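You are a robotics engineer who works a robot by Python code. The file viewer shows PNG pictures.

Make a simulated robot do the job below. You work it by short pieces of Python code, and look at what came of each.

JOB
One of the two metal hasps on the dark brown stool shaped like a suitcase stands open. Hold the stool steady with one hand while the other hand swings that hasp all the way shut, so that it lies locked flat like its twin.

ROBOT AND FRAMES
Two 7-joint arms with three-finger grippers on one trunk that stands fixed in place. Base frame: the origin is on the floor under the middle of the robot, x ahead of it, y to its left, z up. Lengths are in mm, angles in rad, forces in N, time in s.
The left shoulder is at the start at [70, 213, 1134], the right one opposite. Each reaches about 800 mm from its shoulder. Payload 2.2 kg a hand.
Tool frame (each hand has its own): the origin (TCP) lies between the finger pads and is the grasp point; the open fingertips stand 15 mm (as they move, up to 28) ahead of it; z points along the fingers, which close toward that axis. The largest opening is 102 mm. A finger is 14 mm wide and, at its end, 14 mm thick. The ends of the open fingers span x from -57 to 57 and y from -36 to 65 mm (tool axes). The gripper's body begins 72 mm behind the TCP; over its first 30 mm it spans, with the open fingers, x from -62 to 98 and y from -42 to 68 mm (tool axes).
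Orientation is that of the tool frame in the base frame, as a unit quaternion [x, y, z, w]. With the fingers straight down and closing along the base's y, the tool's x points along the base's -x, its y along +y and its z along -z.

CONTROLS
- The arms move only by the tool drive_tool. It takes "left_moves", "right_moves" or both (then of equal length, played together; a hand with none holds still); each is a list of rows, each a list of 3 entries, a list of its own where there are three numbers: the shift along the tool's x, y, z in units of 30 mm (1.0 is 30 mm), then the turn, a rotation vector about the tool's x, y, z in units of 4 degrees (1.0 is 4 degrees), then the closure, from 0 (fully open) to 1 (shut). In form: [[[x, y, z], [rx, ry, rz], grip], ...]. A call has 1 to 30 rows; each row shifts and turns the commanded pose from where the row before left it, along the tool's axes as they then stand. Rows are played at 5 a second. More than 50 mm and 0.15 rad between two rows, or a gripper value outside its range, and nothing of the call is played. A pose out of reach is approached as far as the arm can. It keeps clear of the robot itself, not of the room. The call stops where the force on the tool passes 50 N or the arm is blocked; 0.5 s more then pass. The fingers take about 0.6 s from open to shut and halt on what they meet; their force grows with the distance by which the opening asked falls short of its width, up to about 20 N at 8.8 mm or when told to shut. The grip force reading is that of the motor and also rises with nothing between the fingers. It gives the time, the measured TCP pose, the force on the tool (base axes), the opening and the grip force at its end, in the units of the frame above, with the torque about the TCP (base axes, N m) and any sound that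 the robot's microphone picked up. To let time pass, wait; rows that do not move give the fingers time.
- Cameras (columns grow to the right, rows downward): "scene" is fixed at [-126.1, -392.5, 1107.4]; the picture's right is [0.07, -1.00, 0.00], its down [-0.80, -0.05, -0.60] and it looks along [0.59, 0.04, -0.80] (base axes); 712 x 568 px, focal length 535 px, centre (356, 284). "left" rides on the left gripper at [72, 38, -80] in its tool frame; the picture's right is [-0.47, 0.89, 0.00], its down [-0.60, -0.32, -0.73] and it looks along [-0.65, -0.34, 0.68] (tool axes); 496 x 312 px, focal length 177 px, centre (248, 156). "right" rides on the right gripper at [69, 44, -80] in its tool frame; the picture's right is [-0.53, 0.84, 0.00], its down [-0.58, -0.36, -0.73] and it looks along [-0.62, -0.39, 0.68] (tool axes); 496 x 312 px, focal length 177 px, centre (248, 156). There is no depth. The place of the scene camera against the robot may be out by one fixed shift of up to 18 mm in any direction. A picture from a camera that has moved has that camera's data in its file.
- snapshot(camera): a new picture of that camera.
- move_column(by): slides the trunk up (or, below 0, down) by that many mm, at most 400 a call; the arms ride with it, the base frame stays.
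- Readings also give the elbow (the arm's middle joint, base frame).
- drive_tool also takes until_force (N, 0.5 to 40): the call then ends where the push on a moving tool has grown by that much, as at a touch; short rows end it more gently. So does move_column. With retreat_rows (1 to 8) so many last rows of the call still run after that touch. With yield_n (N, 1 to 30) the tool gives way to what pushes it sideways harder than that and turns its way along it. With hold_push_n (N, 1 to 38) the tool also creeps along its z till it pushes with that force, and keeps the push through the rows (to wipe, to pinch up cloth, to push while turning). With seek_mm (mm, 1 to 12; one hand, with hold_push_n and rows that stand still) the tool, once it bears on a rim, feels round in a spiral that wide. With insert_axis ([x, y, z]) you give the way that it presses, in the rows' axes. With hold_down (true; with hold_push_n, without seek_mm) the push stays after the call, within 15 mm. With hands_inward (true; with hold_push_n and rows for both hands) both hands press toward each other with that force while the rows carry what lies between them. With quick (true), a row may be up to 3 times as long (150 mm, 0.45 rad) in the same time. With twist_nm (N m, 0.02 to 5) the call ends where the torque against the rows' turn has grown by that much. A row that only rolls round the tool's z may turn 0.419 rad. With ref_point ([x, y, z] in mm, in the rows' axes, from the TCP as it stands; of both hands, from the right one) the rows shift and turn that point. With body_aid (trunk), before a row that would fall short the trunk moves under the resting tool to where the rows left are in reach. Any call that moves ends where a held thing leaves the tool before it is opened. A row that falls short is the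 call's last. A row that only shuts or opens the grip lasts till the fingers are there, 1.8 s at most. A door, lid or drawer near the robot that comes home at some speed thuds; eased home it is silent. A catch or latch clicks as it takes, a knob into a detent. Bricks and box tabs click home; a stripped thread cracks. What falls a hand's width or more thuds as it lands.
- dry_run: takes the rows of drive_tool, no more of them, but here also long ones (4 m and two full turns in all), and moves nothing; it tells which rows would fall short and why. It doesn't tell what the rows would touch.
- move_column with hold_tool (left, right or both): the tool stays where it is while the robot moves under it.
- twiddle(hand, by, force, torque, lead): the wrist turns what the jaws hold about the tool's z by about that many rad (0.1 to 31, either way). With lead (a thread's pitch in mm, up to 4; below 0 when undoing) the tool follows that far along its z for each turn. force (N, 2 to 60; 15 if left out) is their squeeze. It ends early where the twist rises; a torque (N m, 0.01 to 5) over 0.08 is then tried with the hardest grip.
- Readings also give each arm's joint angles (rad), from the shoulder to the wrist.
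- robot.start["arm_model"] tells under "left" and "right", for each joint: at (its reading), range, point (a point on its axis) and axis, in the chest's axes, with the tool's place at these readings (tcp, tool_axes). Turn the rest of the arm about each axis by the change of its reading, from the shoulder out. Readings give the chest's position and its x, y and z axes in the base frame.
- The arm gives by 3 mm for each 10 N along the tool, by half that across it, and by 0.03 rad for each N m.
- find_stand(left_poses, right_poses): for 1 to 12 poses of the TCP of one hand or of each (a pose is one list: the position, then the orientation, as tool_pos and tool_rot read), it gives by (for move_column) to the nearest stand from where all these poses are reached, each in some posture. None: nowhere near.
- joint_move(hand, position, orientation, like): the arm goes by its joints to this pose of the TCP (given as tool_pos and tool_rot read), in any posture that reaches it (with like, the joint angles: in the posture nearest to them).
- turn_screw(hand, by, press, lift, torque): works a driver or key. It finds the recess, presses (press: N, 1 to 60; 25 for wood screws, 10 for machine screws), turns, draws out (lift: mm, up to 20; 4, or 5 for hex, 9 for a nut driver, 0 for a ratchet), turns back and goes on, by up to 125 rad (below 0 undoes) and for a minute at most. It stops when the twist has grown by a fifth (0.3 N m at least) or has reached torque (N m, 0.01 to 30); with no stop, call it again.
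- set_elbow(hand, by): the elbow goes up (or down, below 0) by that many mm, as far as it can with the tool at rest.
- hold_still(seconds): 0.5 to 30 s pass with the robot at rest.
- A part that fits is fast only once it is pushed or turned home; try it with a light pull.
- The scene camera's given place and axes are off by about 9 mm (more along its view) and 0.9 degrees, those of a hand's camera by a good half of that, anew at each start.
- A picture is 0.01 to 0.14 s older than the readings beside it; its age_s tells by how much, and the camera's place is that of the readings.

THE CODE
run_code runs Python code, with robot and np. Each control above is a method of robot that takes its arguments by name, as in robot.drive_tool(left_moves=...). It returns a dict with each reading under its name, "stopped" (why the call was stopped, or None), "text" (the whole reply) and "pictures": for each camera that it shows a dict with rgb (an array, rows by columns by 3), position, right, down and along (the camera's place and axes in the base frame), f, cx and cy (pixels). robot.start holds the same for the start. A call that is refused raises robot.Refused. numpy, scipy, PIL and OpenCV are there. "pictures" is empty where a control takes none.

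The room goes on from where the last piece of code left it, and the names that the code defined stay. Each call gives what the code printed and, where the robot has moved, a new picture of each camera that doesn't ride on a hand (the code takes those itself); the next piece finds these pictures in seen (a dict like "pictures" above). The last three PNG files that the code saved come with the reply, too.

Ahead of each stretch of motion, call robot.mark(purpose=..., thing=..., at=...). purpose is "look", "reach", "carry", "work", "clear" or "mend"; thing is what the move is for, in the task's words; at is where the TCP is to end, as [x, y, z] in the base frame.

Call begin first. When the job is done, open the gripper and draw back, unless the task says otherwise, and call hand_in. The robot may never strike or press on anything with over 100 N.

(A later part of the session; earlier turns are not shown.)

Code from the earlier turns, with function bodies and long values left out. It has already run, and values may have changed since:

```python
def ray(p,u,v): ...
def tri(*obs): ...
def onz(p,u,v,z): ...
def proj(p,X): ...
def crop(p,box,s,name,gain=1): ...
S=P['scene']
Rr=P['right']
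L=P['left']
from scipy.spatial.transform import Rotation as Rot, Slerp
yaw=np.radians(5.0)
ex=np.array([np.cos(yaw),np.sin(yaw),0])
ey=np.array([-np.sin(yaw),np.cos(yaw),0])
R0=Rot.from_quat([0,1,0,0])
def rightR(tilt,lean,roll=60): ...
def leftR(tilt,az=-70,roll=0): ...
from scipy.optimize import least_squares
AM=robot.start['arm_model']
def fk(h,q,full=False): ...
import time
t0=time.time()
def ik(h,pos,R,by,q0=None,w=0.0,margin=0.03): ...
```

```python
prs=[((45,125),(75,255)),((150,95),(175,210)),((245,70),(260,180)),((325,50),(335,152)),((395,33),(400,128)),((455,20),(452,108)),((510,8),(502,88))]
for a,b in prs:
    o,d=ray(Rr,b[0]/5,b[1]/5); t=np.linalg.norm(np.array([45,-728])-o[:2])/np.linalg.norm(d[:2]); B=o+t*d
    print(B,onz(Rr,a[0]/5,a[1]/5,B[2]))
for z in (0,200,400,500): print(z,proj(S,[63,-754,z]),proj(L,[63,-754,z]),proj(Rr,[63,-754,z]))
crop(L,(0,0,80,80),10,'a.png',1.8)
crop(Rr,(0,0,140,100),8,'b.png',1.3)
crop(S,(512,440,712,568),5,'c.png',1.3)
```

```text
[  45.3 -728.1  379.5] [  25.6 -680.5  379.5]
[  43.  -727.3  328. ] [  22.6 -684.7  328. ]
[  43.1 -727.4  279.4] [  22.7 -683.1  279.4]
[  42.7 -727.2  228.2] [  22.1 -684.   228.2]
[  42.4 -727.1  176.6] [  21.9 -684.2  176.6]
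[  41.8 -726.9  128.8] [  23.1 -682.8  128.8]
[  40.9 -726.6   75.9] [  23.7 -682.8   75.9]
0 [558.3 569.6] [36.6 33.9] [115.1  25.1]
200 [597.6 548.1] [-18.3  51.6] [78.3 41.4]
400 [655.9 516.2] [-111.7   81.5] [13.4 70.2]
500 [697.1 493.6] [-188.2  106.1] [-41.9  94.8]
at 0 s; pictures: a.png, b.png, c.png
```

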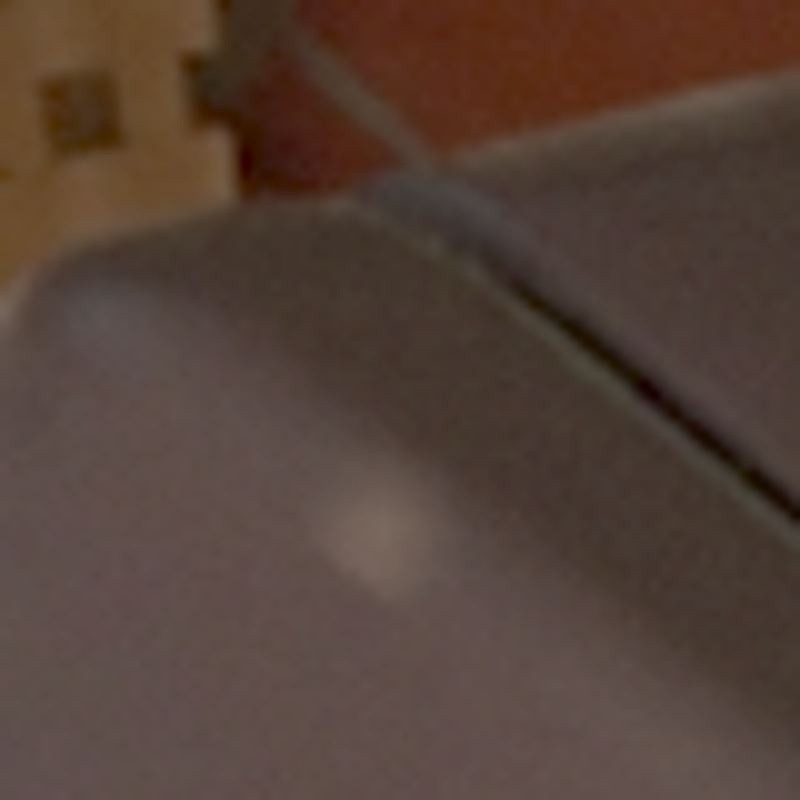

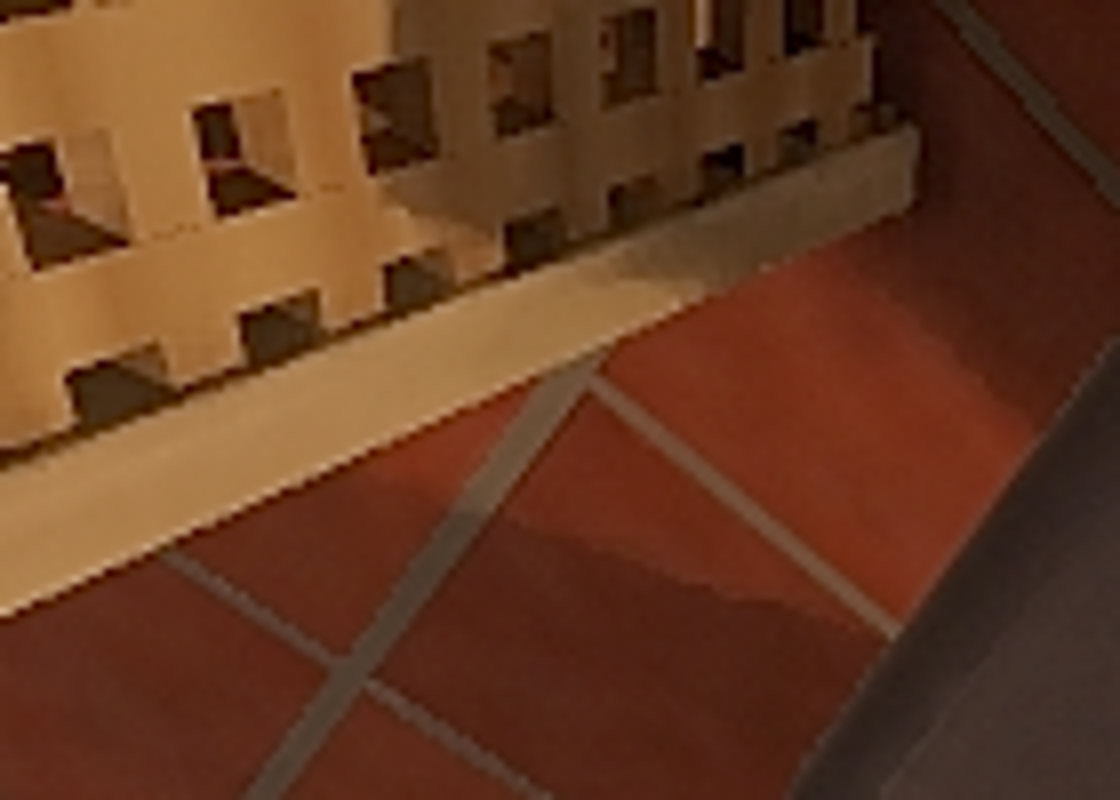

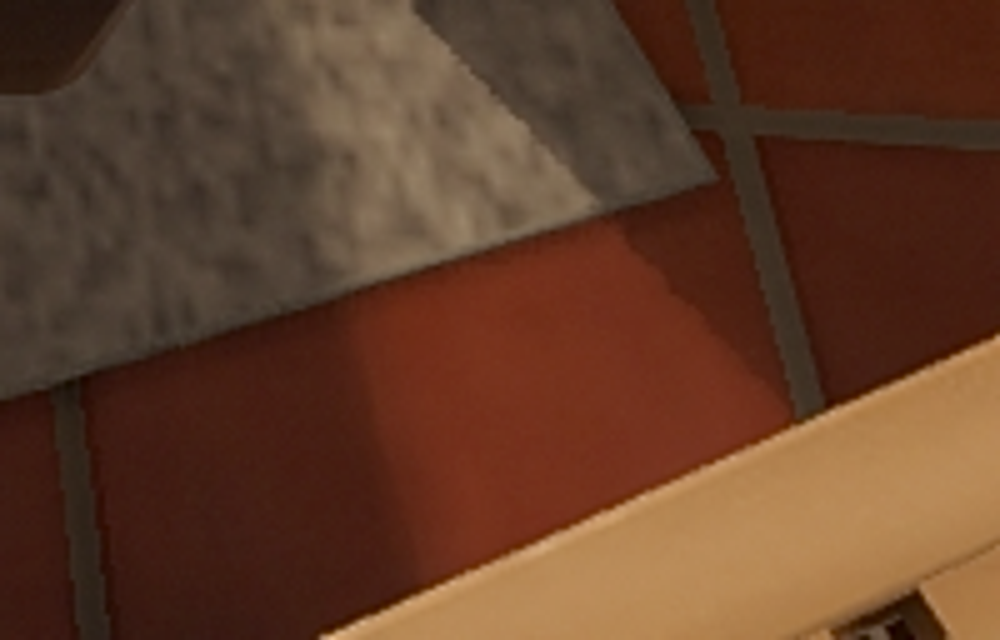

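```python
state={}
def upd(r):
    for k,v in r.items():
        if k not in('pictures',): state[k]=v
    return r
upd(robot.start)
def pose(h): return np.array(state[h+'_tool_pos'],float),Rot.from_quat(state[h+'_tool_rot'])
def rows_from(p0,R0_,poses,grips):
    rows=[];p=np.array(p0,float);R=R0_
    if np.isscalar(grips): grips=[grips]*len(poses)
    for (pn,Rn),g in zip(poses,grips):
        s=R.inv().apply(np.array(pn)-p)/30;w=np.degrees((R.inv()*Rn).as_rotvec())/4
        rows.append([[float(x) for x in s],[float(x) for x in w],float(g)]);p=np.array(pn,float);R=Rn
    return rows
def path(p0,Ra,p1,Rb,n,via=None,ease=0.5):
    p0=np.array(p0,float);p1=np.array(p1,float);sl=Slerp([0,1],Rot.concatenate([Ra,Rb]));out=[]
    c=(p0+p1)/2 if via is None else 2*np.array(via,float)-(p0+p1)/2
    for i in range(1,n+1):
        u=i/n;s=min(1,(1-ease)*u+ease*(3*u*u-2*u**3))
        out.append(((1-s)**2*p0+2*s*(1-s)*c+s*s*p1,sl(s)))
    return out
RL=Rot.from_rotvec(-ex*np.radians(55))*Rot.from_euler('z',yaw)*R0
RRa=rightR(0,5)
pl,Rl=pose('left');pr,Rr_=pose('right')
n=16
lm=rows_from(pl,Rl,path(pl,Rl,[335,-280,780],RL,n),0)
rm=rows_from(pr,Rr_,path(pr,Rr_,[275,-700,790],RRa,n,via=[350,-520,735]),np.linspace(0.1,1,n))
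print(robot.dry_run(left_moves=lm,right_moves=rm)['text'])
print(robot.find_stand(left_poses=[[330,-352,416]+list(RL.as_quat())],right_poses=[[275,-690,355]+list(rightR(8,10).as_quat())])['text'])
# equivalents at the present trunk height
for by in (-520,-560,-600):
    dz=np.array([0,0,-by])
    lm2=rows_from(pl,Rl,[([335,-280,780],RL),(np.array([335,-280,480])+dz,RL),(np.array([330,-355,414])+dz,RL),(np.array([330,-355,414])+dz,RL),(np.array([330,-355,414])+dz,RL)],0)
    rm2=rows_from(pr,Rr_,[([275,-700,790],RRa),(np.array([275,-700,490])+dz,RRa),(np.array([272,-715,385])+dz,rightR(5,10)),(np.array([272,-700,360])+dz,rightR(11,10)),(np.array([272,-685,355])+dz,rightR(14,10))],1)
    print(by,robot.dry_run(left_moves=lm2,right_moves=rm2)['text'])
```

```text
every row is in reach
by: -600.0
-520 every row is in reach
-560 every row is in reach
-600 every row is in reach
at 0 s; pictures: scene
```

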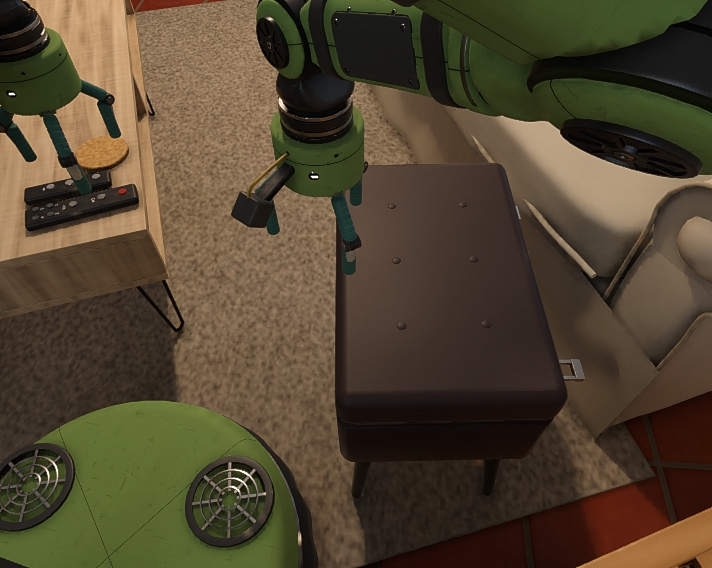

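```python
for zz in (720,750,790):
    lm=rows_from(pl,Rl,path(pl,Rl,[335,-280,zz-10],RL,n),0)
    rm=rows_from(pr,Rr_,path(pr,Rr_,[275,-700,zz],RRa,n,via=[345,-515,(zz+690)/2]),np.linspace(0.1,1,n))
    t=robot.dry_run(left_moves=lm,right_moves=rm)['text'];print(zz,t)
    if 'every row' in t: break
robot.mark(purpose='reach',thing='the stool (left hand) and its open hasp (right hand)',at=[275,-700,500])
r=upd(robot.drive_tool(left_moves=lm,right_moves=rm));print(r['text'])
def snap(c,name=None,s=2,gain=1.3):
    p=robot.snapshot(camera=c)['pictures'][c]
    if name: crop(p,(0,0,p['rgb'].shape[1],p['rgb'].shape[0]),s,name,gain)
    return p
R1=snap('right','a.png',3);L1=snap('left','b.png')
```

```text
720 every row is in reach
t: 4.8
left_tool_pos: [336.0, -278.5, 709.7]
left_tool_rot: [-0.039, 0.887, -0.46, 0.021]
left_ft_force: [0.5, 1.7, 0.4]
left_torque: [0.01, -0.02, -0.03]
left_finger_gap: 100.0
left_gripper_force: 0.0
left_joint angles: [0.485, -0.119, -1.285, 1.243, 0.805, -0.595, 1.11]
left_elbow: [213.5, 152.5, 876.8]
right_tool_pos: [275.4, -700.6, 720.1]
right_tool_rot: [-0.538, 0.842, -0.019, 0.038]
right_ft_force: [-0.4, -0.2, 0.0]
right_torque: [0.01, -0.02, 0.04]
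right_finger_gap: 0.0
right_gripper_force: 19.7
right_joint angles: [-0.012, 1.295, -0.304, 0.752, 1.679, -1.105, -1.953]
right_elbow: [94.1, -501.8, 1042.5]
left joints allow a turn about the tool's z of: [5.236, -0.175]
right joints allow a turn about the tool's z of: [4.887, -1.047]
trunk travel left (down, up): [-672.0, 268.0]
chest position: [0.4, -0.2, 1134.0]
chest axes: [[1.0, 0.0, -0.0002], [0.0, 1.0, -0.0001], [0.0002, 0.0001, 1.0]]
at 5 s; pictures: scene, a.png, b.png
```

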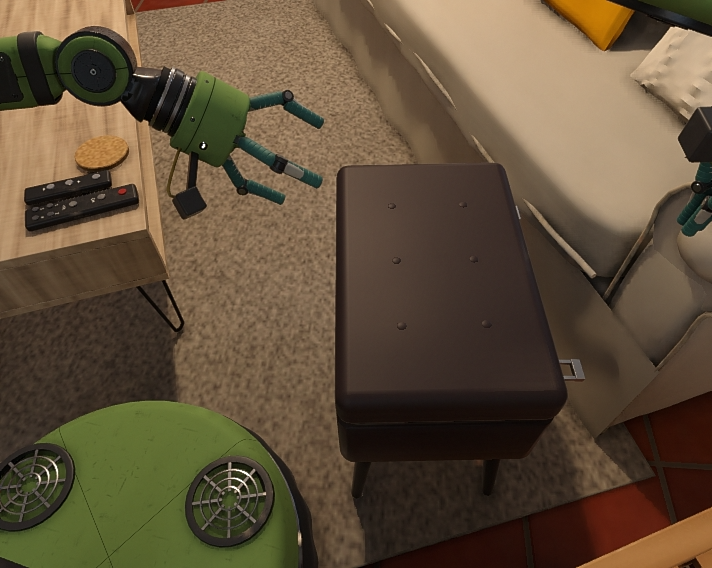

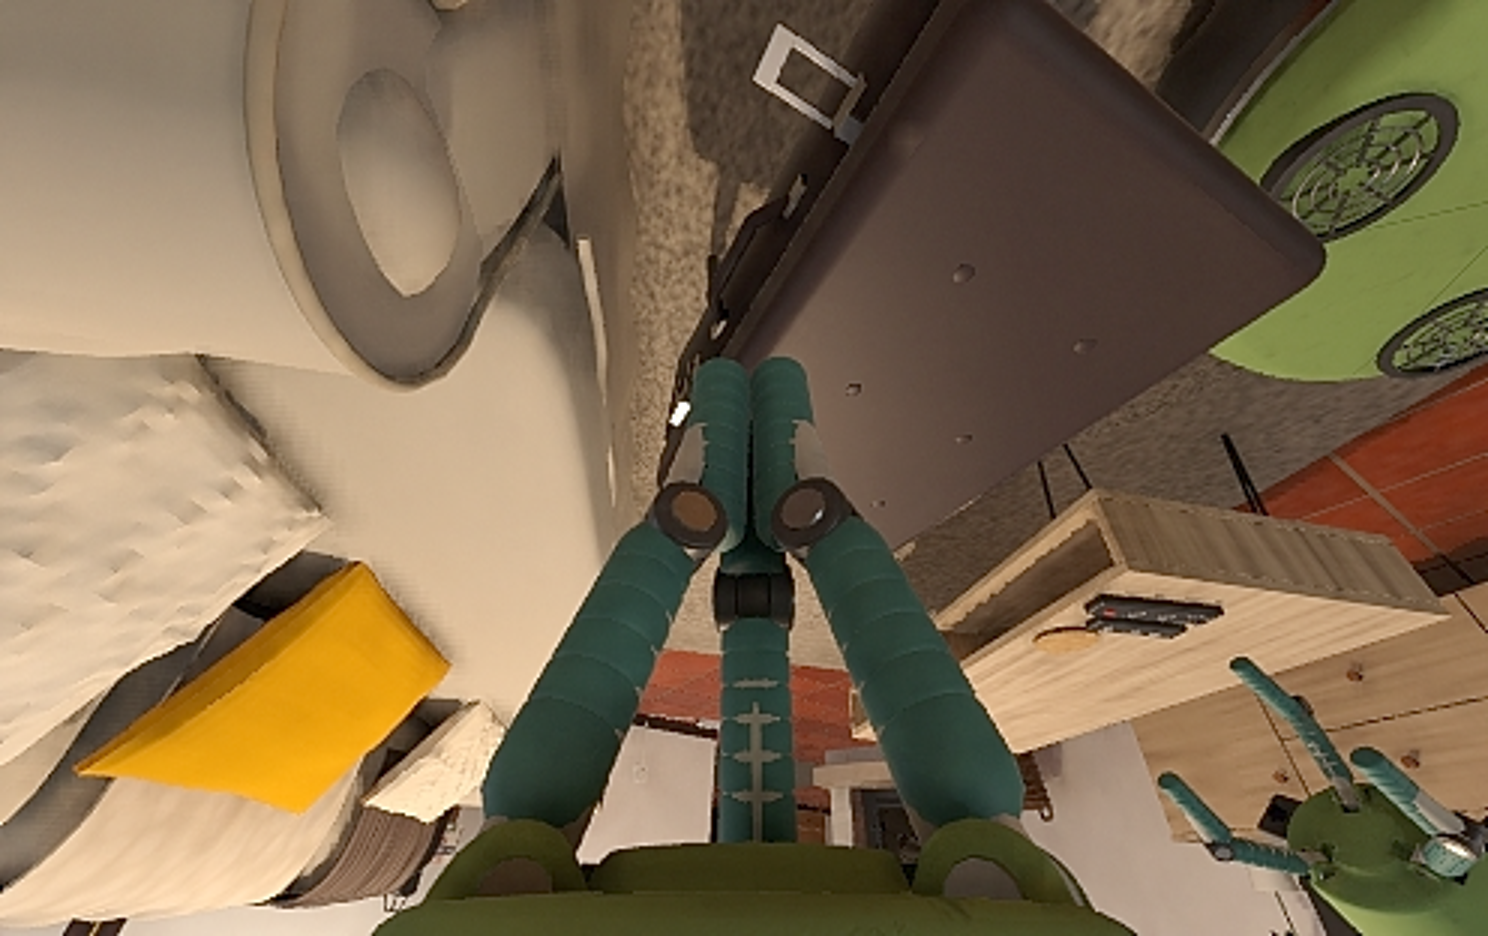

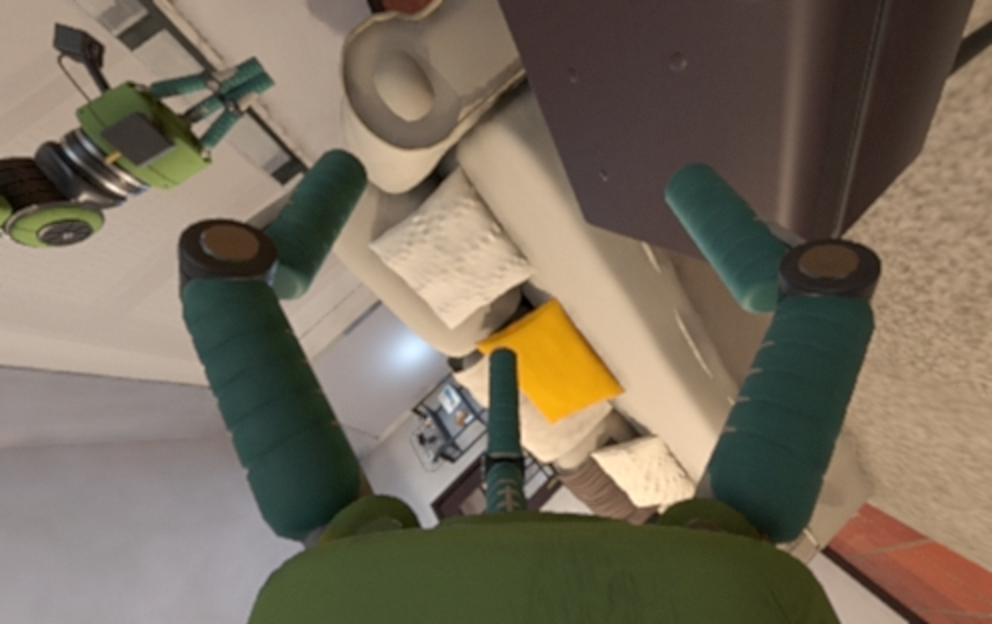

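```python
crop(R1,(235,0,315,70),12,'a.png',1.6)
crop(R1,(205,50,285,160),9,'b.png',1.8)
print('tip far',tri((S,530+595/12,330+350/12),(R1,753/3,78/3)))
print('tip near',tri((S,530+662/12,330+585/12),(R1,780/3,24/3)))
print('btn',tri((S,973/2,647/2),(R1,963/3,272/3)),tri((S,803/2,651/2),(R1,1085/3,346/3)),tri((S,947/2,518/2),(R1,853/3,388/3)))
print('btn hand only',tri((Rr,423/2,180/2),(R1,1085/3,346/3)),tri((Rr,426/2,308/2),(R1,853/3,388/3)),tri((Rr,504/2,261/2),(R1,963/3,438/3)))
print('btn L1',tri((L1,678/2,62/2),(R1,963/3,438/3)),tri((L1,573/2,75/2),(R1,853/3,388/3)))
for z in (400,380,360,340):print(z,onz(R1,835/3,128/3,z),onz(R1,862/3,80/3,z))
print('sofa arm top',tri((S,1390/2,365/2),(R1,415/3,388/3)), tri((L1,400/2,150/2),(R1,400/3,385/3)))
```

```text
tip far (array([ 289.4, -698.5,  395.3]), [6.7, 6.7])
tip near (array([ 258.3, -700.4,  394.1]), [7.6, 7.6])
btn (array([ 282.3, -543.5,  486.1]), [3.8, 3.8]) (array([ 273.1, -427.3,  483.9]), [4.2, 4.2]) (array([ 394.2, -533.6,  486.8]), [2.6, 2.6])
btn hand only (array([ 283. , -410.4,  471.7]), [2.9, 2.9]) (array([ 412.7, -517.7,  467.9]), [2.8, 2.8]) (array([ 401. , -398. ,  468.9]), [2.2, 2.2])
btn L1 (array([ 398.2, -398.1,  467.2]), [1.0, 1.0]) (array([ 409.4, -517.8,  465.7]), [1.2, 1.2])
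400 [ 287.5 -635.5  400. ] [ 258.2 -638.8  400. ]
380 [ 291.9 -630.   380. ] [ 261.1 -633.5  380. ]
360 [ 296.3 -624.4  360. ] [ 264.  -628.1  360. ]
340 [ 300.7 -618.9  340. ] [ 267.  -622.7  340. ]
sofa arm top (array([ 401.2, -782.2,  641.7]), [3.1, 3.1]) (array([ 449.8, -797.9,  598.8]), [2.3, 2.3])
at 5 s; pictures: a.png, b.png
```

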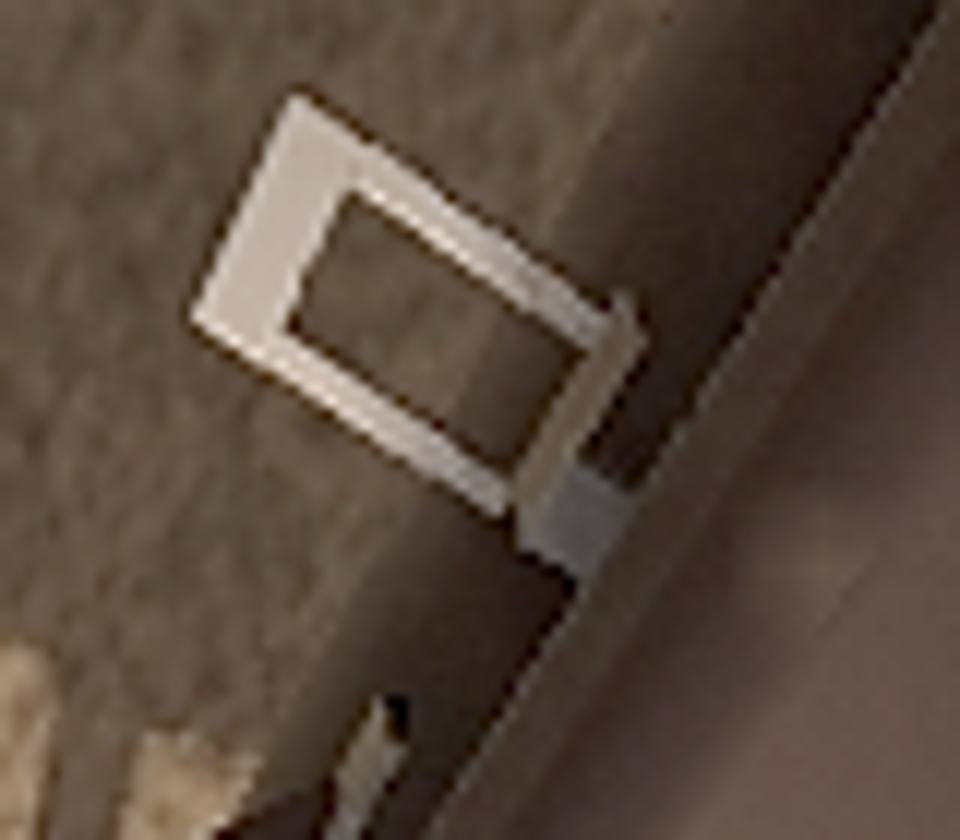

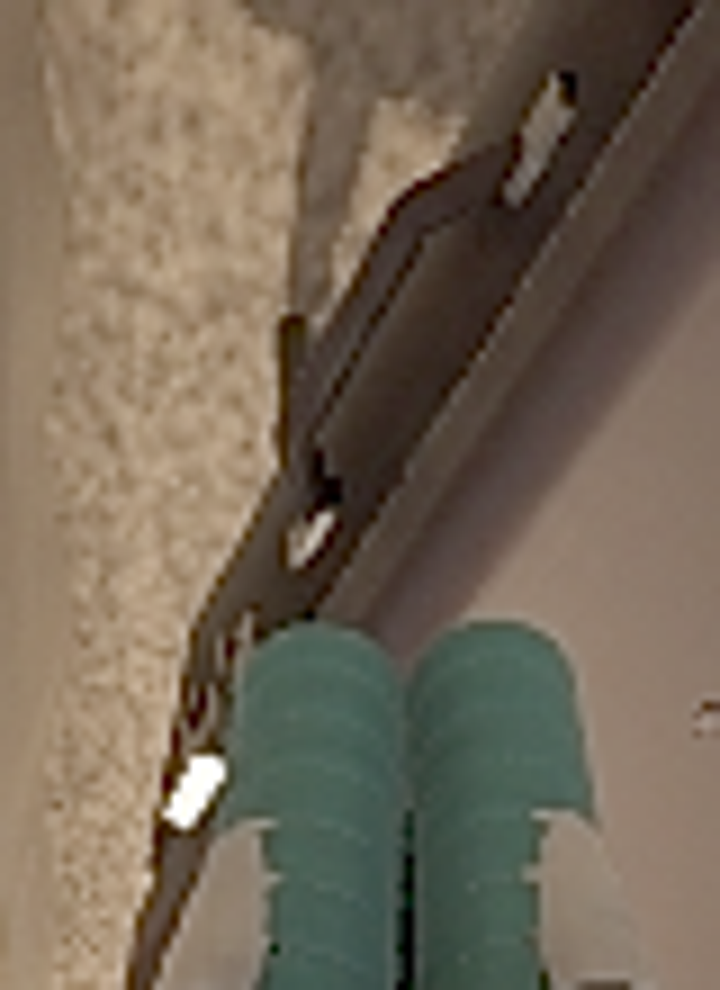

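```python
S1=seen['scene']
views={'S':(S,'s'),'R0':(Rr,'r'),'L0':(L,'l'),'R1':(R1,'r'),'L1':(L1,'l')}
obs={
'b0':{'S':(401.5,325.5),'R0':(211.5,90),'R1':(1085/3,346/3),'L0':(330/5,557/5)},
'b1':{'S':(396.5,260.5),'R0':(252,130.7),'R1':(963/3,438/3),'L1':(339,31)},
'b2':{'S':(391.5,205.5),'R0':(279.7,160),'R1':(878/3,504/3),'L0':(808/5,850/5)},
'b3':{'S':(486.5,323.5),'R0':(173,123.5),'R1':(963/3,272/3),'L0':(217/5,678/5)},
'b4':{'S':(473.5,259),'R0':(213,154),'R1':(853/3,388/3),'L1':(286.5,37.5)},
'b5':{'S':(462.5,204),'R0':(243,176.5),'L1':(301.7,88)},
'tf':{'S':(530+595/12,330+350/12),'R1':(235+190/12,318/12)},
'tn':{'S':(530+662/12,330+585/12),'R1':(235+297/12,90/12)},
'if':{'S':(530+507/12,330+400/12),'R1':(235+283/12,330/12)},
'in':{'S':(530+550/12,330+550/12),'R1':(235+353/12,188/12)},
'leg':{'S':(357,496),'L0':(690/5,15/5)},
'tab':{'S':(148,231),'L0':(297,86),'R1':(1122/3,568/3)},
}
def adj(p,c):
    M=np.array([p['right'],p['down'],p['along']]).T
    M2=M@Rot.from_rotvec(c[3:]).as_matrix()
    q=dict(p);q['position']=p['position']+M@c[:3];q['right'],q['down'],q['along']=M2.T
    return q
def ba():
    global cal
    names=list(obs);X0=[tri(*[(views[v][0],*uv) for v,uv in obs[k].items()])[0] for k in names]
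    sg={'s':(12,0.012),'r':(3.5,0.007),'l':(3.5,0.007)}
    def f(x):
        c={k:x[i*6:i*6+6] for i,k in enumerate('srl')};res=[]
        V={v:adj(p,c[k]) for v,(p,k) in views.items()}
        for i,k in enumerate(names):
            for v,uv in obs[k].items(): res+=list((proj(V[v],x[18+3*i:21+3*i])-uv)/0.6)
        for k in c: res+=list(c[k][:3]/sg[k][0])+list(c[k][3:]/sg[k][1])
        return np.array(res)
    s=least_squares(f,np.r_[np.zeros(18),np.ravel(X0)],x_scale='jac',loss='soft_l1',f_scale=2)
    cal={k:s.x[i*6:i*6+6] for i,k in enumerate('srl')}
    for k in cal: print(k,cal[k][:3],np.degrees(cal[k][3:]))
    X={k:s.x[18+3*i:21+3*i] for i,k in enumerate(names)}
    for k in names: print(k,X[k],{v:round(float(np.linalg.norm(proj(adj(views[v][0],cal[views[v][1]]),X[k])-uv)),1) for v,uv in obs[k].items()})
    return X
X=ba()
Sa=adj(S,cal['s']);R1a=adj(R1,cal['r']);L1a=adj(L1,cal['l'])
print('twin',tri((Sa,490+343/12,180+388/12),(R1a,205+195/9,50+792/9)))
for z in (420,400,380,360,340):print(z,onz(R1a,235+520/12,520/12,z),onz(R1a,235+632/12,315/12,z),'catch',onz(R1a,235+550/12,505/12,z),onz(R1a,235+605/12,535/12,z))
for n_,uv in dict(r1=(565,385),r2=(504,170),l1=(335.5,380),l2=(336.5,230)).items(): print(n_,onz(Sa,*uv,450))
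crop(S1,(150,60,350,230),6,'a.png',1.4)
crop(L1,(0,0,150,130),7,'b.png',1.2)
```

```text
s [-2.9  3.1 -1.2] [ 0.3 -0.9  0.2]
r [-1.3 -2.3 -1.9] [ 0.4 -0.6 -0.1]
l [-0.7  1.4 -1.3] [ 0.1 -0.2  0. ]
b0 [ 281.5 -414.7  462.7] {'S': 0.0, 'R0': 0.6, 'R1': 0.4, 'L0': 0.5}
b1 [ 401.1 -403.9  460.8] {'S': 0.4, 'R0': 0.2, 'R1': 0.1, 'L1': 0.1}
b2 [ 521.1 -392.7  460.7] {'S': 0.2, 'R0': 0.1, 'R1': 0.1, 'L0': 0.3}
b3 [ 292.  -534.6  463.6] {'S': 0.0, 'R0': 0.9, 'R1': 0.7, 'L0': 0.3}
b4 [ 410.9 -524.   461.9] {'S': 0.4, 'R0': 0.2, 'R1': 0.4, 'L1': 0.3}
b5 [ 528.  -511.3  465. ] {'S': 0.1, 'R0': 0.6, 'L1': 0.6}
tf [ 303.  -698.6  359.1] {'S': 0.1, 'R1': 0.1}
tn [ 268.4 -700.8  360.3] {'S': 0.3, 'R1': 0.3}
if [ 294.7 -685.1  360.7] {'S': 0.4, 'R1': 0.4}
in [ 272.6 -686.7  361.5] {'S': 0.3, 'R1': 0.3}
leg [ 174.4 -353.   -17.5] {'S': 0.0, 'L0': 0.1}
tab [485.   36.1 409. ] {'S': 0.2, 'L0': 0.1, 'R1': 0.4}
twin (array([ 555.6, -616.3,  424.8]), [1.0, 1.0])
420 [ 282.2 -648.3  420. ] [ 252.9 -651.9  420. ] catch [ 278.1 -645.8  420. ] [ 276.6 -636.   420. ]
400 [ 286.7 -643.   400. ] [ 255.8 -646.8  400. ] catch [ 282.3 -640.4  400. ] [ 280.8 -630.   400. ]
380 [ 291.2 -637.7  380. ] [ 258.7 -641.7  380. ] catch [ 286.6 -634.9  380. ] [ 285. -624.  380.]
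360 [ 295.7 -632.4  360. ] [ 261.6 -636.5  360. ] catch [ 290.9 -629.5  360. ] [ 289.2 -618.1  360. ]
340 [ 300.1 -627.1  340. ] [ 264.5 -631.4  340. ] catch [ 295.2 -624.1  340. ] [ 293.3 -612.1  340. ]
r1 [ 209.9 -635.   450. ]
r2 [ 634.8 -592.8  450. ]
l1 [ 196.8 -328.3  450. ]
l2 [ 469.9 -303.4  450. ]
at 5 s; pictures: a.png, b.png
```

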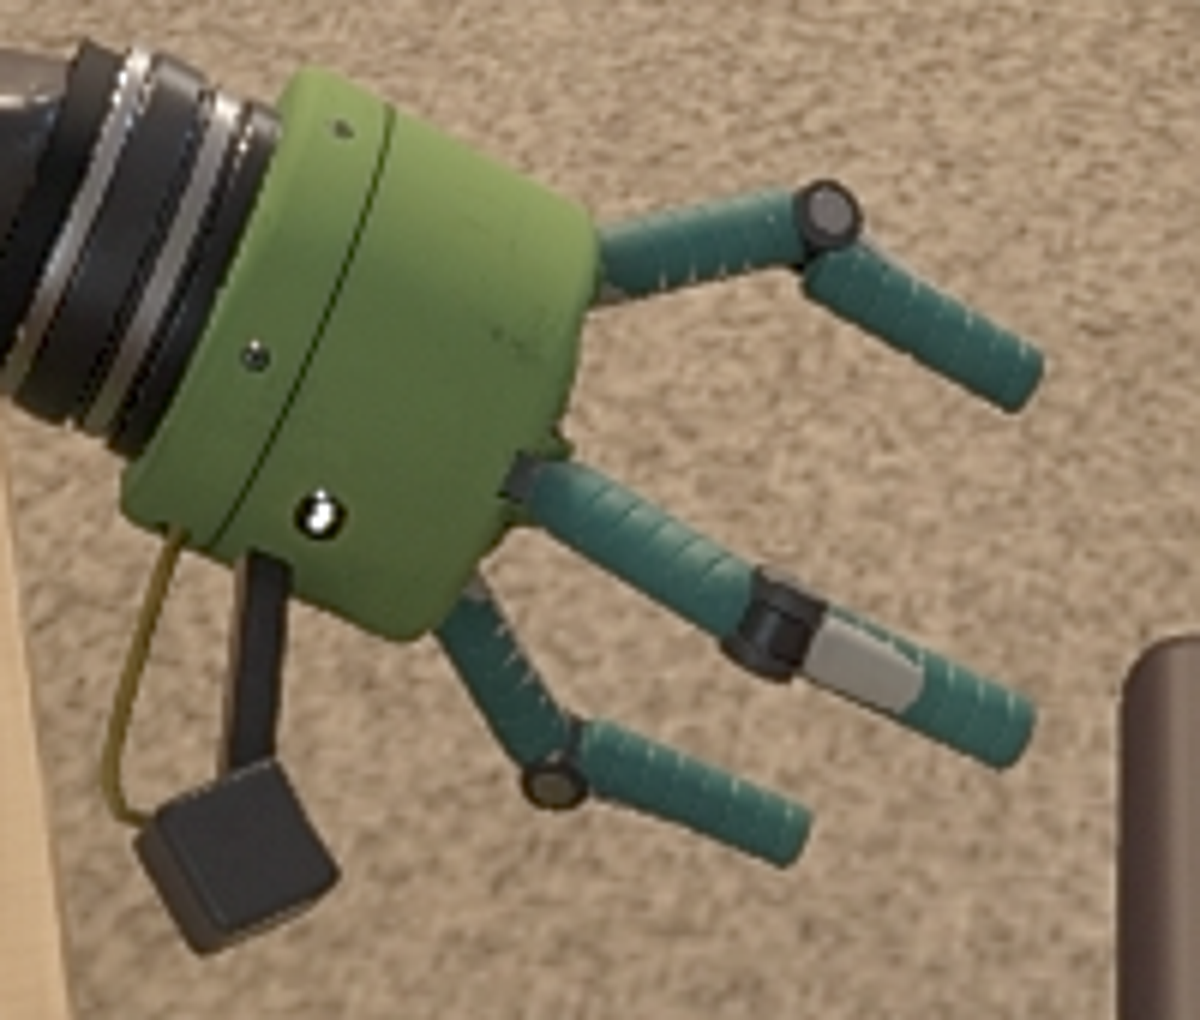

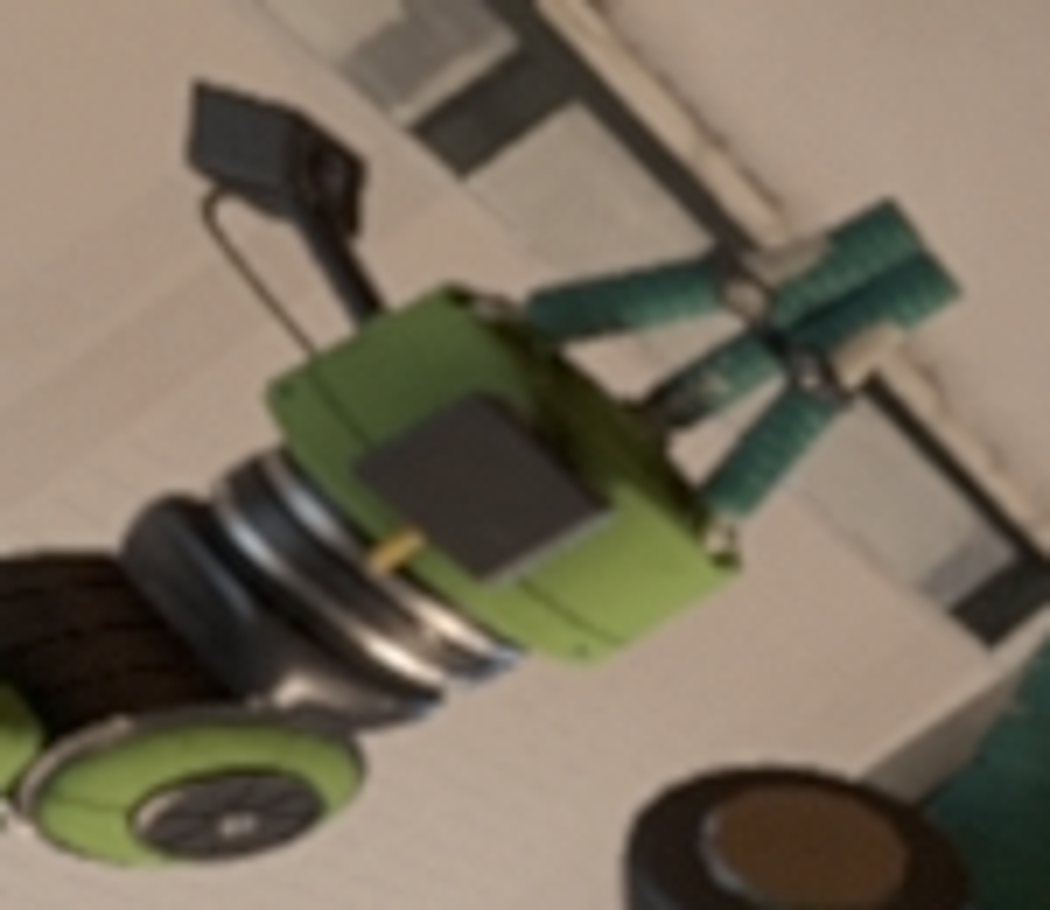

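```python
Ra=adj(Rr,cal['r'])
print('post',onz(Ra,575/5,125/5,0),onz(Ra,572/5,80/5,0),'sofa boss',tri((R1a,400/3,180/3),(L1a,201,42.5)))
robot.mark(purpose='reach',thing='the stool (left hand) and its open hasp (right hand)',at=[275,-700,490])
r=upd(robot.move_column(by=-320,hold_tool='both'));print(r['text'])
if r['stopped'] is None and abs(r['right_tool_pos'][2]-720)<15 and abs(r['left_tool_pos'][2]-710)<15 and r['right_elbow'][0]>45:
    r=upd(robot.move_column(by=-225));print(r['text'])
R2=snap('right','a.png',3);L2=snap('left','b.png')
```

```text
post [  47.3 -757.9    0. ] [  32.2 -734.1    0. ] sofa boss (array([ 388.6, -839.3,  529. ]), [1.1, 1.1])
t: 6.2
left_tool_pos: [335.1, -280.1, 711.2]
left_tool_rot: [-0.039, 0.887, -0.46, 0.022]
left_ft_force: [0.1, 0.8, 0.8]
left_torque: [0.01, 0.04, 0.02]
left_finger_gap: 100.0
left_gripper_force: 0.1
left_joint angles: [0.504, -0.099, -1.248, 1.417, 0.714, -0.742, 1.243]
left_elbow: [224.3, 156.0, 830.8]
right_tool_pos: [275.0, -701.2, 719.1]
right_tool_rot: [-0.538, 0.842, -0.02, 0.037]
right_ft_force: [0.1, 0.9, -1.0]
right_torque: [0.02, 0.04, 0.03]
right_finger_gap: 0.0
right_gripper_force: 19.9
right_joint angles: [-0.323, 1.499, -0.223, 0.916, 1.943, -1.044, -1.901]
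right_elbow: [87.4, -514.3, 1052.0]
right hand out of reach, approached as far as the arm can: row 1
trunk travel left (down, up): [-624.0, 316.0]
chest position: [-0.1, 0.1, 1087.8]
chest axes: [[1.0, 0.0, 0.0], [0.0, 1.0, 0.0], [0.0, 0.0, 1.0]]
t: 9.6
left_tool_pos: [335.6, -281.7, 485.9]
left_tool_rot: [-0.039, 0.887, -0.46, 0.022]
left_ft_force: [0.1, 0.9, 0.5]
left_torque: [0.01, 0.02, 0.0]
left_finger_gap: 100.0
left_gripper_force: 0.1
left_joint angles: [0.506, -0.099, -1.25, 1.419, 0.714, -0.74, 1.244]
left_elbow: [223.1, 156.3, 604.8]
right_tool_pos: [274.3, -700.9, 495.5]
right_tool_rot: [-0.538, 0.842, -0.02, 0.037]
right_ft_force: [0.2, -0.4, -0.1]
right_torque: [0.03, 0.03, 0.0]
right_finger_gap: 0.0
right_gripper_force: 19.6
right_joint angles: [-0.346, 1.504, -0.208, 0.918, 1.95, -1.042, -1.902]
right_elbow: [88.9, -515.3, 830.4]
trunk travel left (down, up): [-399.0, 541.0]
chest position: [0.7, 0.6, 862.1]
chest axes: [[1.0, 0.0, 0.0], [0.0, 1.0, 0.0], [0.0, 0.0, 1.0]]
at 10 s; pictures: scene, a.png, b.png
```

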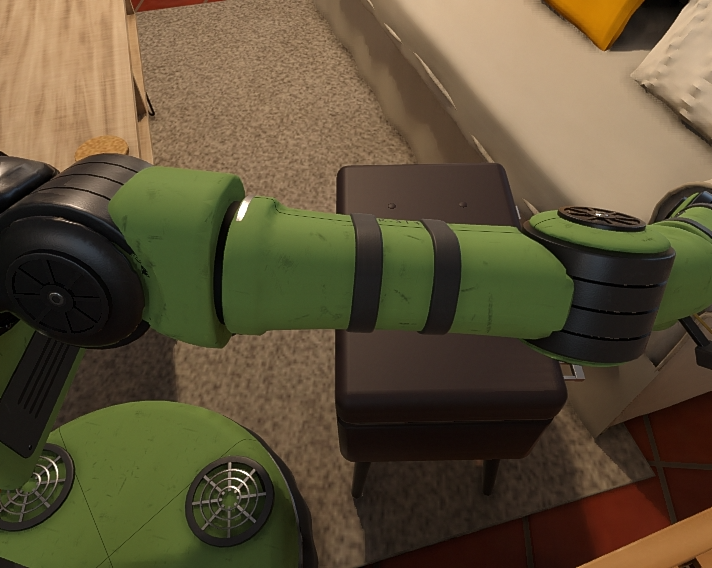

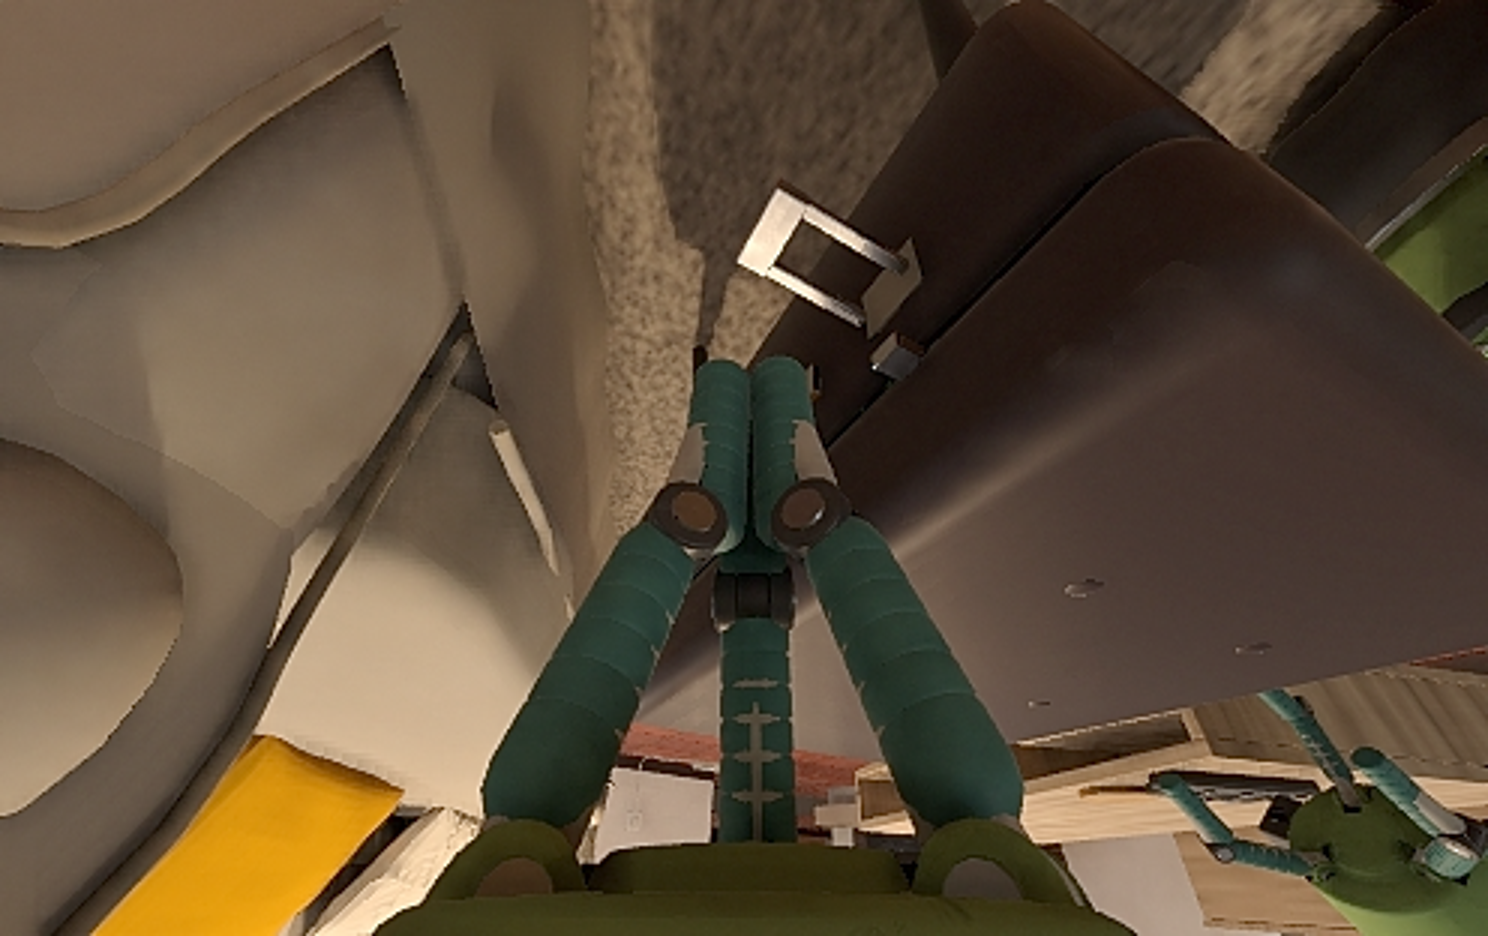

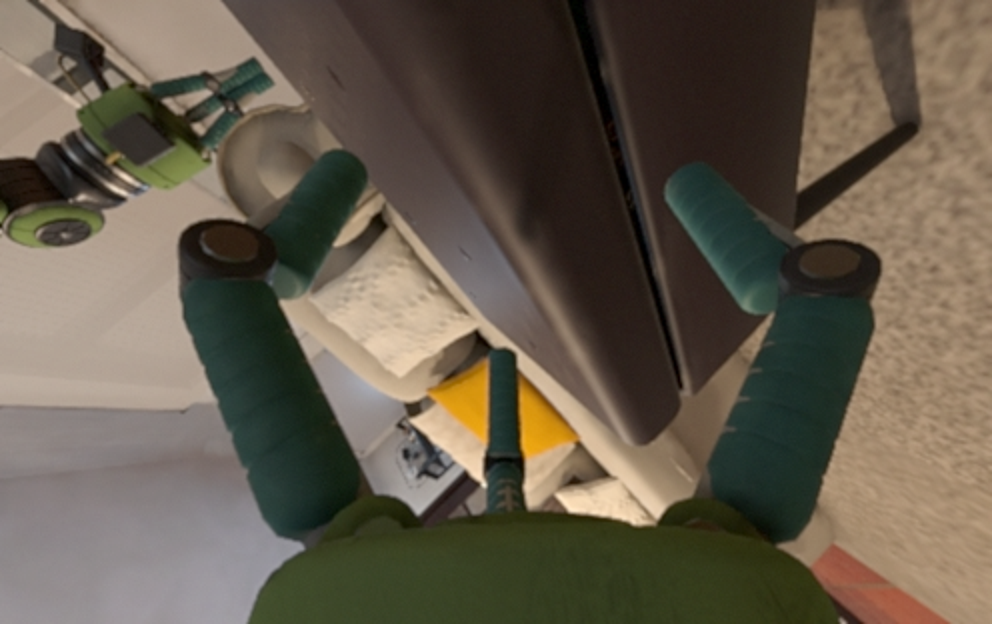

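```python
crop(R2,(235,50,325,135),12,'a.png',1.5)
views['R2']=(R2,'r');views['L2']=(L2,'l')
obs['tf']['R2']=(737/3,262/3);obs['tn']['R2']=(778/3,188/3);obs['if']['R2']=(774/3,264/3);obs['in']['R2']=(802/3,218/3)
obs['b3']['R2']=(1083/3,588/3);obs['b0']['R2']=(1253/3,649/3);obs['b1']['R2']=(1041/3,704/3)
obs['b1']['L2']=(335/2,75/2);obs['b2']['L2']=(466/2,254/2)
X=ba()
Sa=adj(S,cal['s']);R1a=adj(R1,cal['r']);R2a=adj(R2,cal['r']);L1a=adj(L1,cal['l']);L2a=adj(L2,cal['l'])
```

```text
s [ 5.3 -3.6  1.8] [ 0.6 -1.2 -0. ]
r [-3.8  5.8 -3. ] [-0.1 -0.4 -0.2]
l [ 0.8 12.4  0.9] [ 0.1 -1.  -0.6]
b0 [ 285.5 -417.7  477.4] {'S': 0.2, 'R0': 0.5, 'R1': 0.5, 'L0': 0.9, 'R2': 0.2}
b1 [ 401.6 -406.5  477.1] {'S': 0.7, 'R0': 0.6, 'R1': 0.5, 'L1': 4.8, 'R2': 0.2, 'L2': 105.3}
b2 [ 518.2 -395.8  478.6] {'S': 0.8, 'R0': 0.6, 'R1': 0.6, 'L0': 1.7, 'L2': 52.3}
b3 [ 296.  -536.   478.3] {'S': 0.3, 'R0': 1.4, 'R1': 0.5, 'L0': 1.7, 'R2': 0.4}
b4 [ 414.9 -524.4  474.7] {'S': 0.3, 'R0': 0.7, 'R1': 0.2, 'L1': 0.7}
b5 [ 532.5 -512.4  476.5] {'S': 0.2, 'R0': 0.9, 'L1': 0.7}
tf [ 307.6 -695.7  377.5] {'S': 0.1, 'R1': 0.5, 'R2': 0.2}
tn [ 274.5 -698.5  377.4] {'S': 0.2, 'R1': 0.6, 'R2': 0.4}
if [ 299.7 -682.8  378.1] {'S': 0.4, 'R1': 0.4, 'R2': 0.1}
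in [ 278.5 -684.7  378.1] {'S': 0.3, 'R1': 0.3, 'R2': 0.1}
leg [ 178.9 -357.1   16.7] {'S': 0.0, 'L0': 0.1}
tab [483.4  26.8 426.7] {'S': 0.5, 'L0': 0.3, 'R1': 0.9}
at 10 s; pictures: a.png
```

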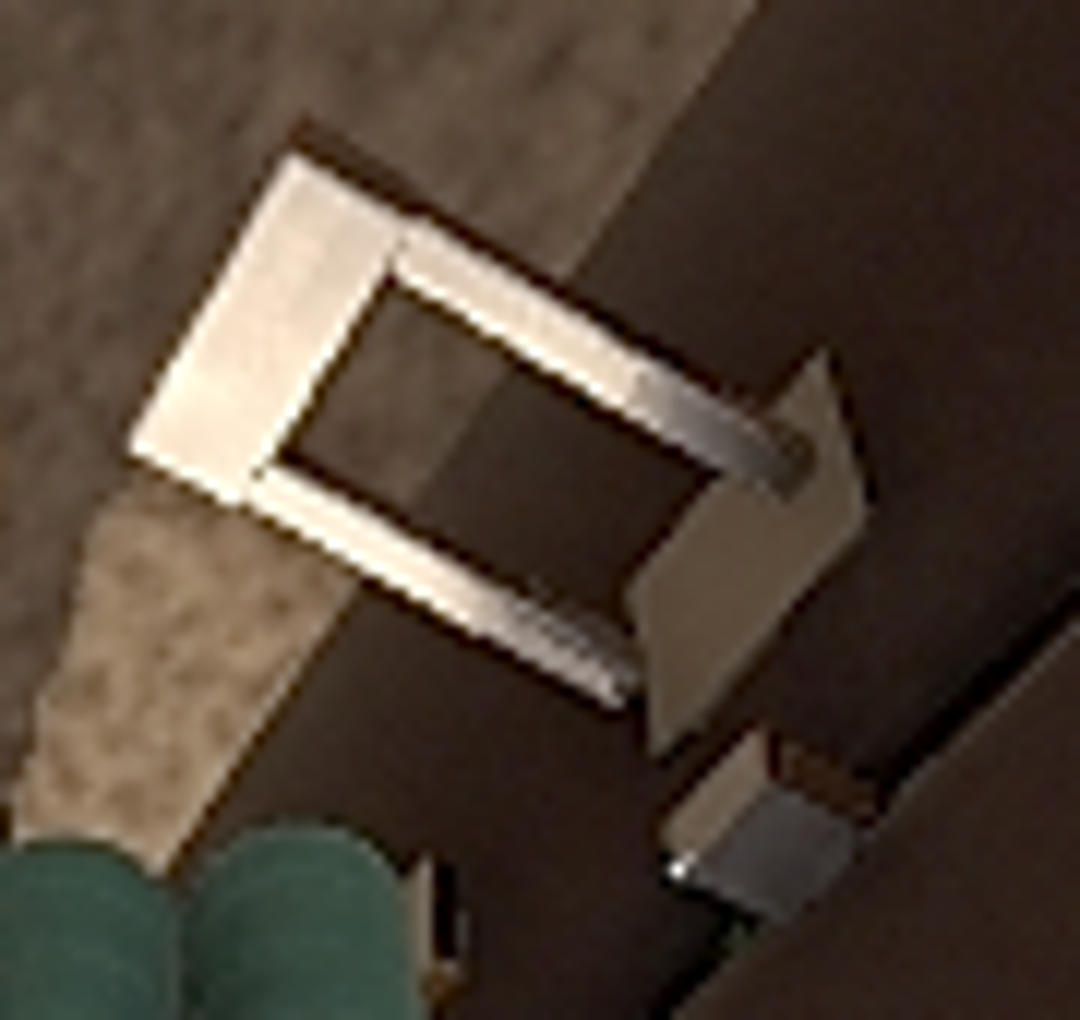

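```python
del obs['b2']['L2'];obs['b1']['L2']=(466/2,254/2);obs['b0']['L2']=(335/2,75/2)
c2=lambda u,v:(235+u/12,50+v/12);c1=lambda u,v:(235+u/12,v/12)
obs['tf']['R2']=c2(128,447);obs['tn']['R2']=c2(290,150);obs['if']['R2']=c2(272,458);obs['in']['R2']=c2(392,270)
obs['rf']={'R2':c2(618,710),'R1':c1(498,516)}
obs['cf']={'R2':c2(672,878),'R1':c1(520,545)}
obs['cn']={'R2':c2(778,785),'R1':c1(578,462)}
X=ba()
Sa=adj(S,cal['s']);R1a=adj(R1,cal['r']);R2a=adj(R2,cal['r']);L1a=adj(L1,cal['l']);L2a=adj(L2,cal['l'])
zt=X['tn'][2]
print('rail root near',onz(R2a,*c2(815,462),zt-1),'far',onz(R2a,*c2(618,710),zt-1))
print('twin',tri((Sa,490+343/12,180+388/12),(R1a,205+195/9,50+792/9)))
st=lambda p:np.array([p@ex,p@ey,p[2]])
for k in X: print(k,st(X[k]))
zt_=X['b0'][2]
for n_,uv in dict(r1=(565,385),r2=(504,170),l1=(335.5,380),l2=(336.5,230)).items(): print(n_,st(onz(Sa,*uv,zt_-15)))
print('twin',st(tri((Sa,490+343/12,180+388/12),(R1a,205+195/9,50+792/9))[0]))
def onplane(p,u,v,n,c):
    o,d=ray(p,u,v);return o+d*(c-o@n)/(d@n)
```

```text
s [-2.5  1.5  1.1] [ 0.5 -1.   0.2]
r [-0.9 -4.4  0.2] [-0.2 -0.5 -0. ]
l [-1.6  6.1  1.4] [ 0.3 -0.3 -0. ]
b0 [ 282.9 -413.6  466.4] {'S': 0.4, 'R0': 0.4, 'R1': 0.2, 'L0': 1.0, 'R2': 0.5, 'L2': 1.3}
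b1 [ 402.1 -402.3  466.3] {'S': 0.5, 'R0': 0.5, 'R1': 0.6, 'L1': 0.3, 'R2': 0.7, 'L2': 0.6}
b2 [ 521.4 -391.5  465.2] {'S': 0.4, 'R0': 0.4, 'R1': 0.1, 'L0': 0.6}
b3 [ 294.  -532.8  467. ] {'S': 0.2, 'R0': 1.3, 'R1': 1.1, 'L0': 0.5, 'R2': 0.3}
b4 [ 412.2 -522.2  466. ] {'S': 0.6, 'R0': 0.0, 'R1': 0.7, 'L1': 0.4}
b5 [ 527.7 -509.1  470.3] {'S': 0.1, 'R0': 0.7, 'L1': 0.6}
tf [ 304.5 -694.9  365.7] {'S': 0.1, 'R1': 0.4, 'R2': 0.2}
tn [ 271.2 -697.7  365.3] {'S': 0.2, 'R1': 0.5, 'R2': 0.4}
if [ 296.8 -682.   366.2] {'S': 0.6, 'R1': 0.3, 'R2': 0.2}
in [ 274.9 -683.6  366.4] {'S': 0.3, 'R1': 0.4, 'R2': 0.0}
leg [ 176.5 -351.7   -6. ] {'S': 0.2, 'L0': 0.3}
tab [483.4  33.2 416.9] {'S': 0.3, 'L0': 0.0, 'R1': 0.8}
rf [ 297.6 -635.6  372.4] {'R2': 0.0, 'R1': 0.0}
cf [ 290.  -640.1  410.1] {'R2': 0.0, 'R1': 0.0}
cn [ 276.  -640.4  411. ] {'R2': 0.1, 'R1': 0.1}
rail root near [ 267.5 -635.1  364.3] far [ 301.7 -630.9  364.3]
twin (array([ 555.8, -613.6,  429.2]), [0.4, 0.4])
b0 [ 245.8 -436.7  466.4]
b1 [ 365.5 -435.8  466.3]
b2 [ 485.3 -435.4  465.2]
b3 [ 246.4 -556.4  467. ]
b4 [ 365.1 -556.2  466. ]
b5 [ 481.3 -553.2  470.3]
tf [ 242.7 -718.8  365.7]
tn [ 209.4 -718.7  365.3]
if [ 236.3 -705.2  366.2]
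in [ 214.3 -705.   366.4]
leg [ 145.2 -365.8   -6. ]
tab [484.5  -9.1 416.9]
rf [ 241.  -659.1  372.4]
cf [ 233.1 -662.9  410.1]
cn [ 219.1 -662.   411. ]
r1 [ 157.7 -649.7  451.4]
r2 [ 585.  -644.7  451.4]
l1 [ 171.1 -343.8  451.4]
l2 [ 445.5 -342.4  451.4]
twin [ 500.2 -659.7  429.2]
at 10 s; pictures: none, as the robot has not moved
```

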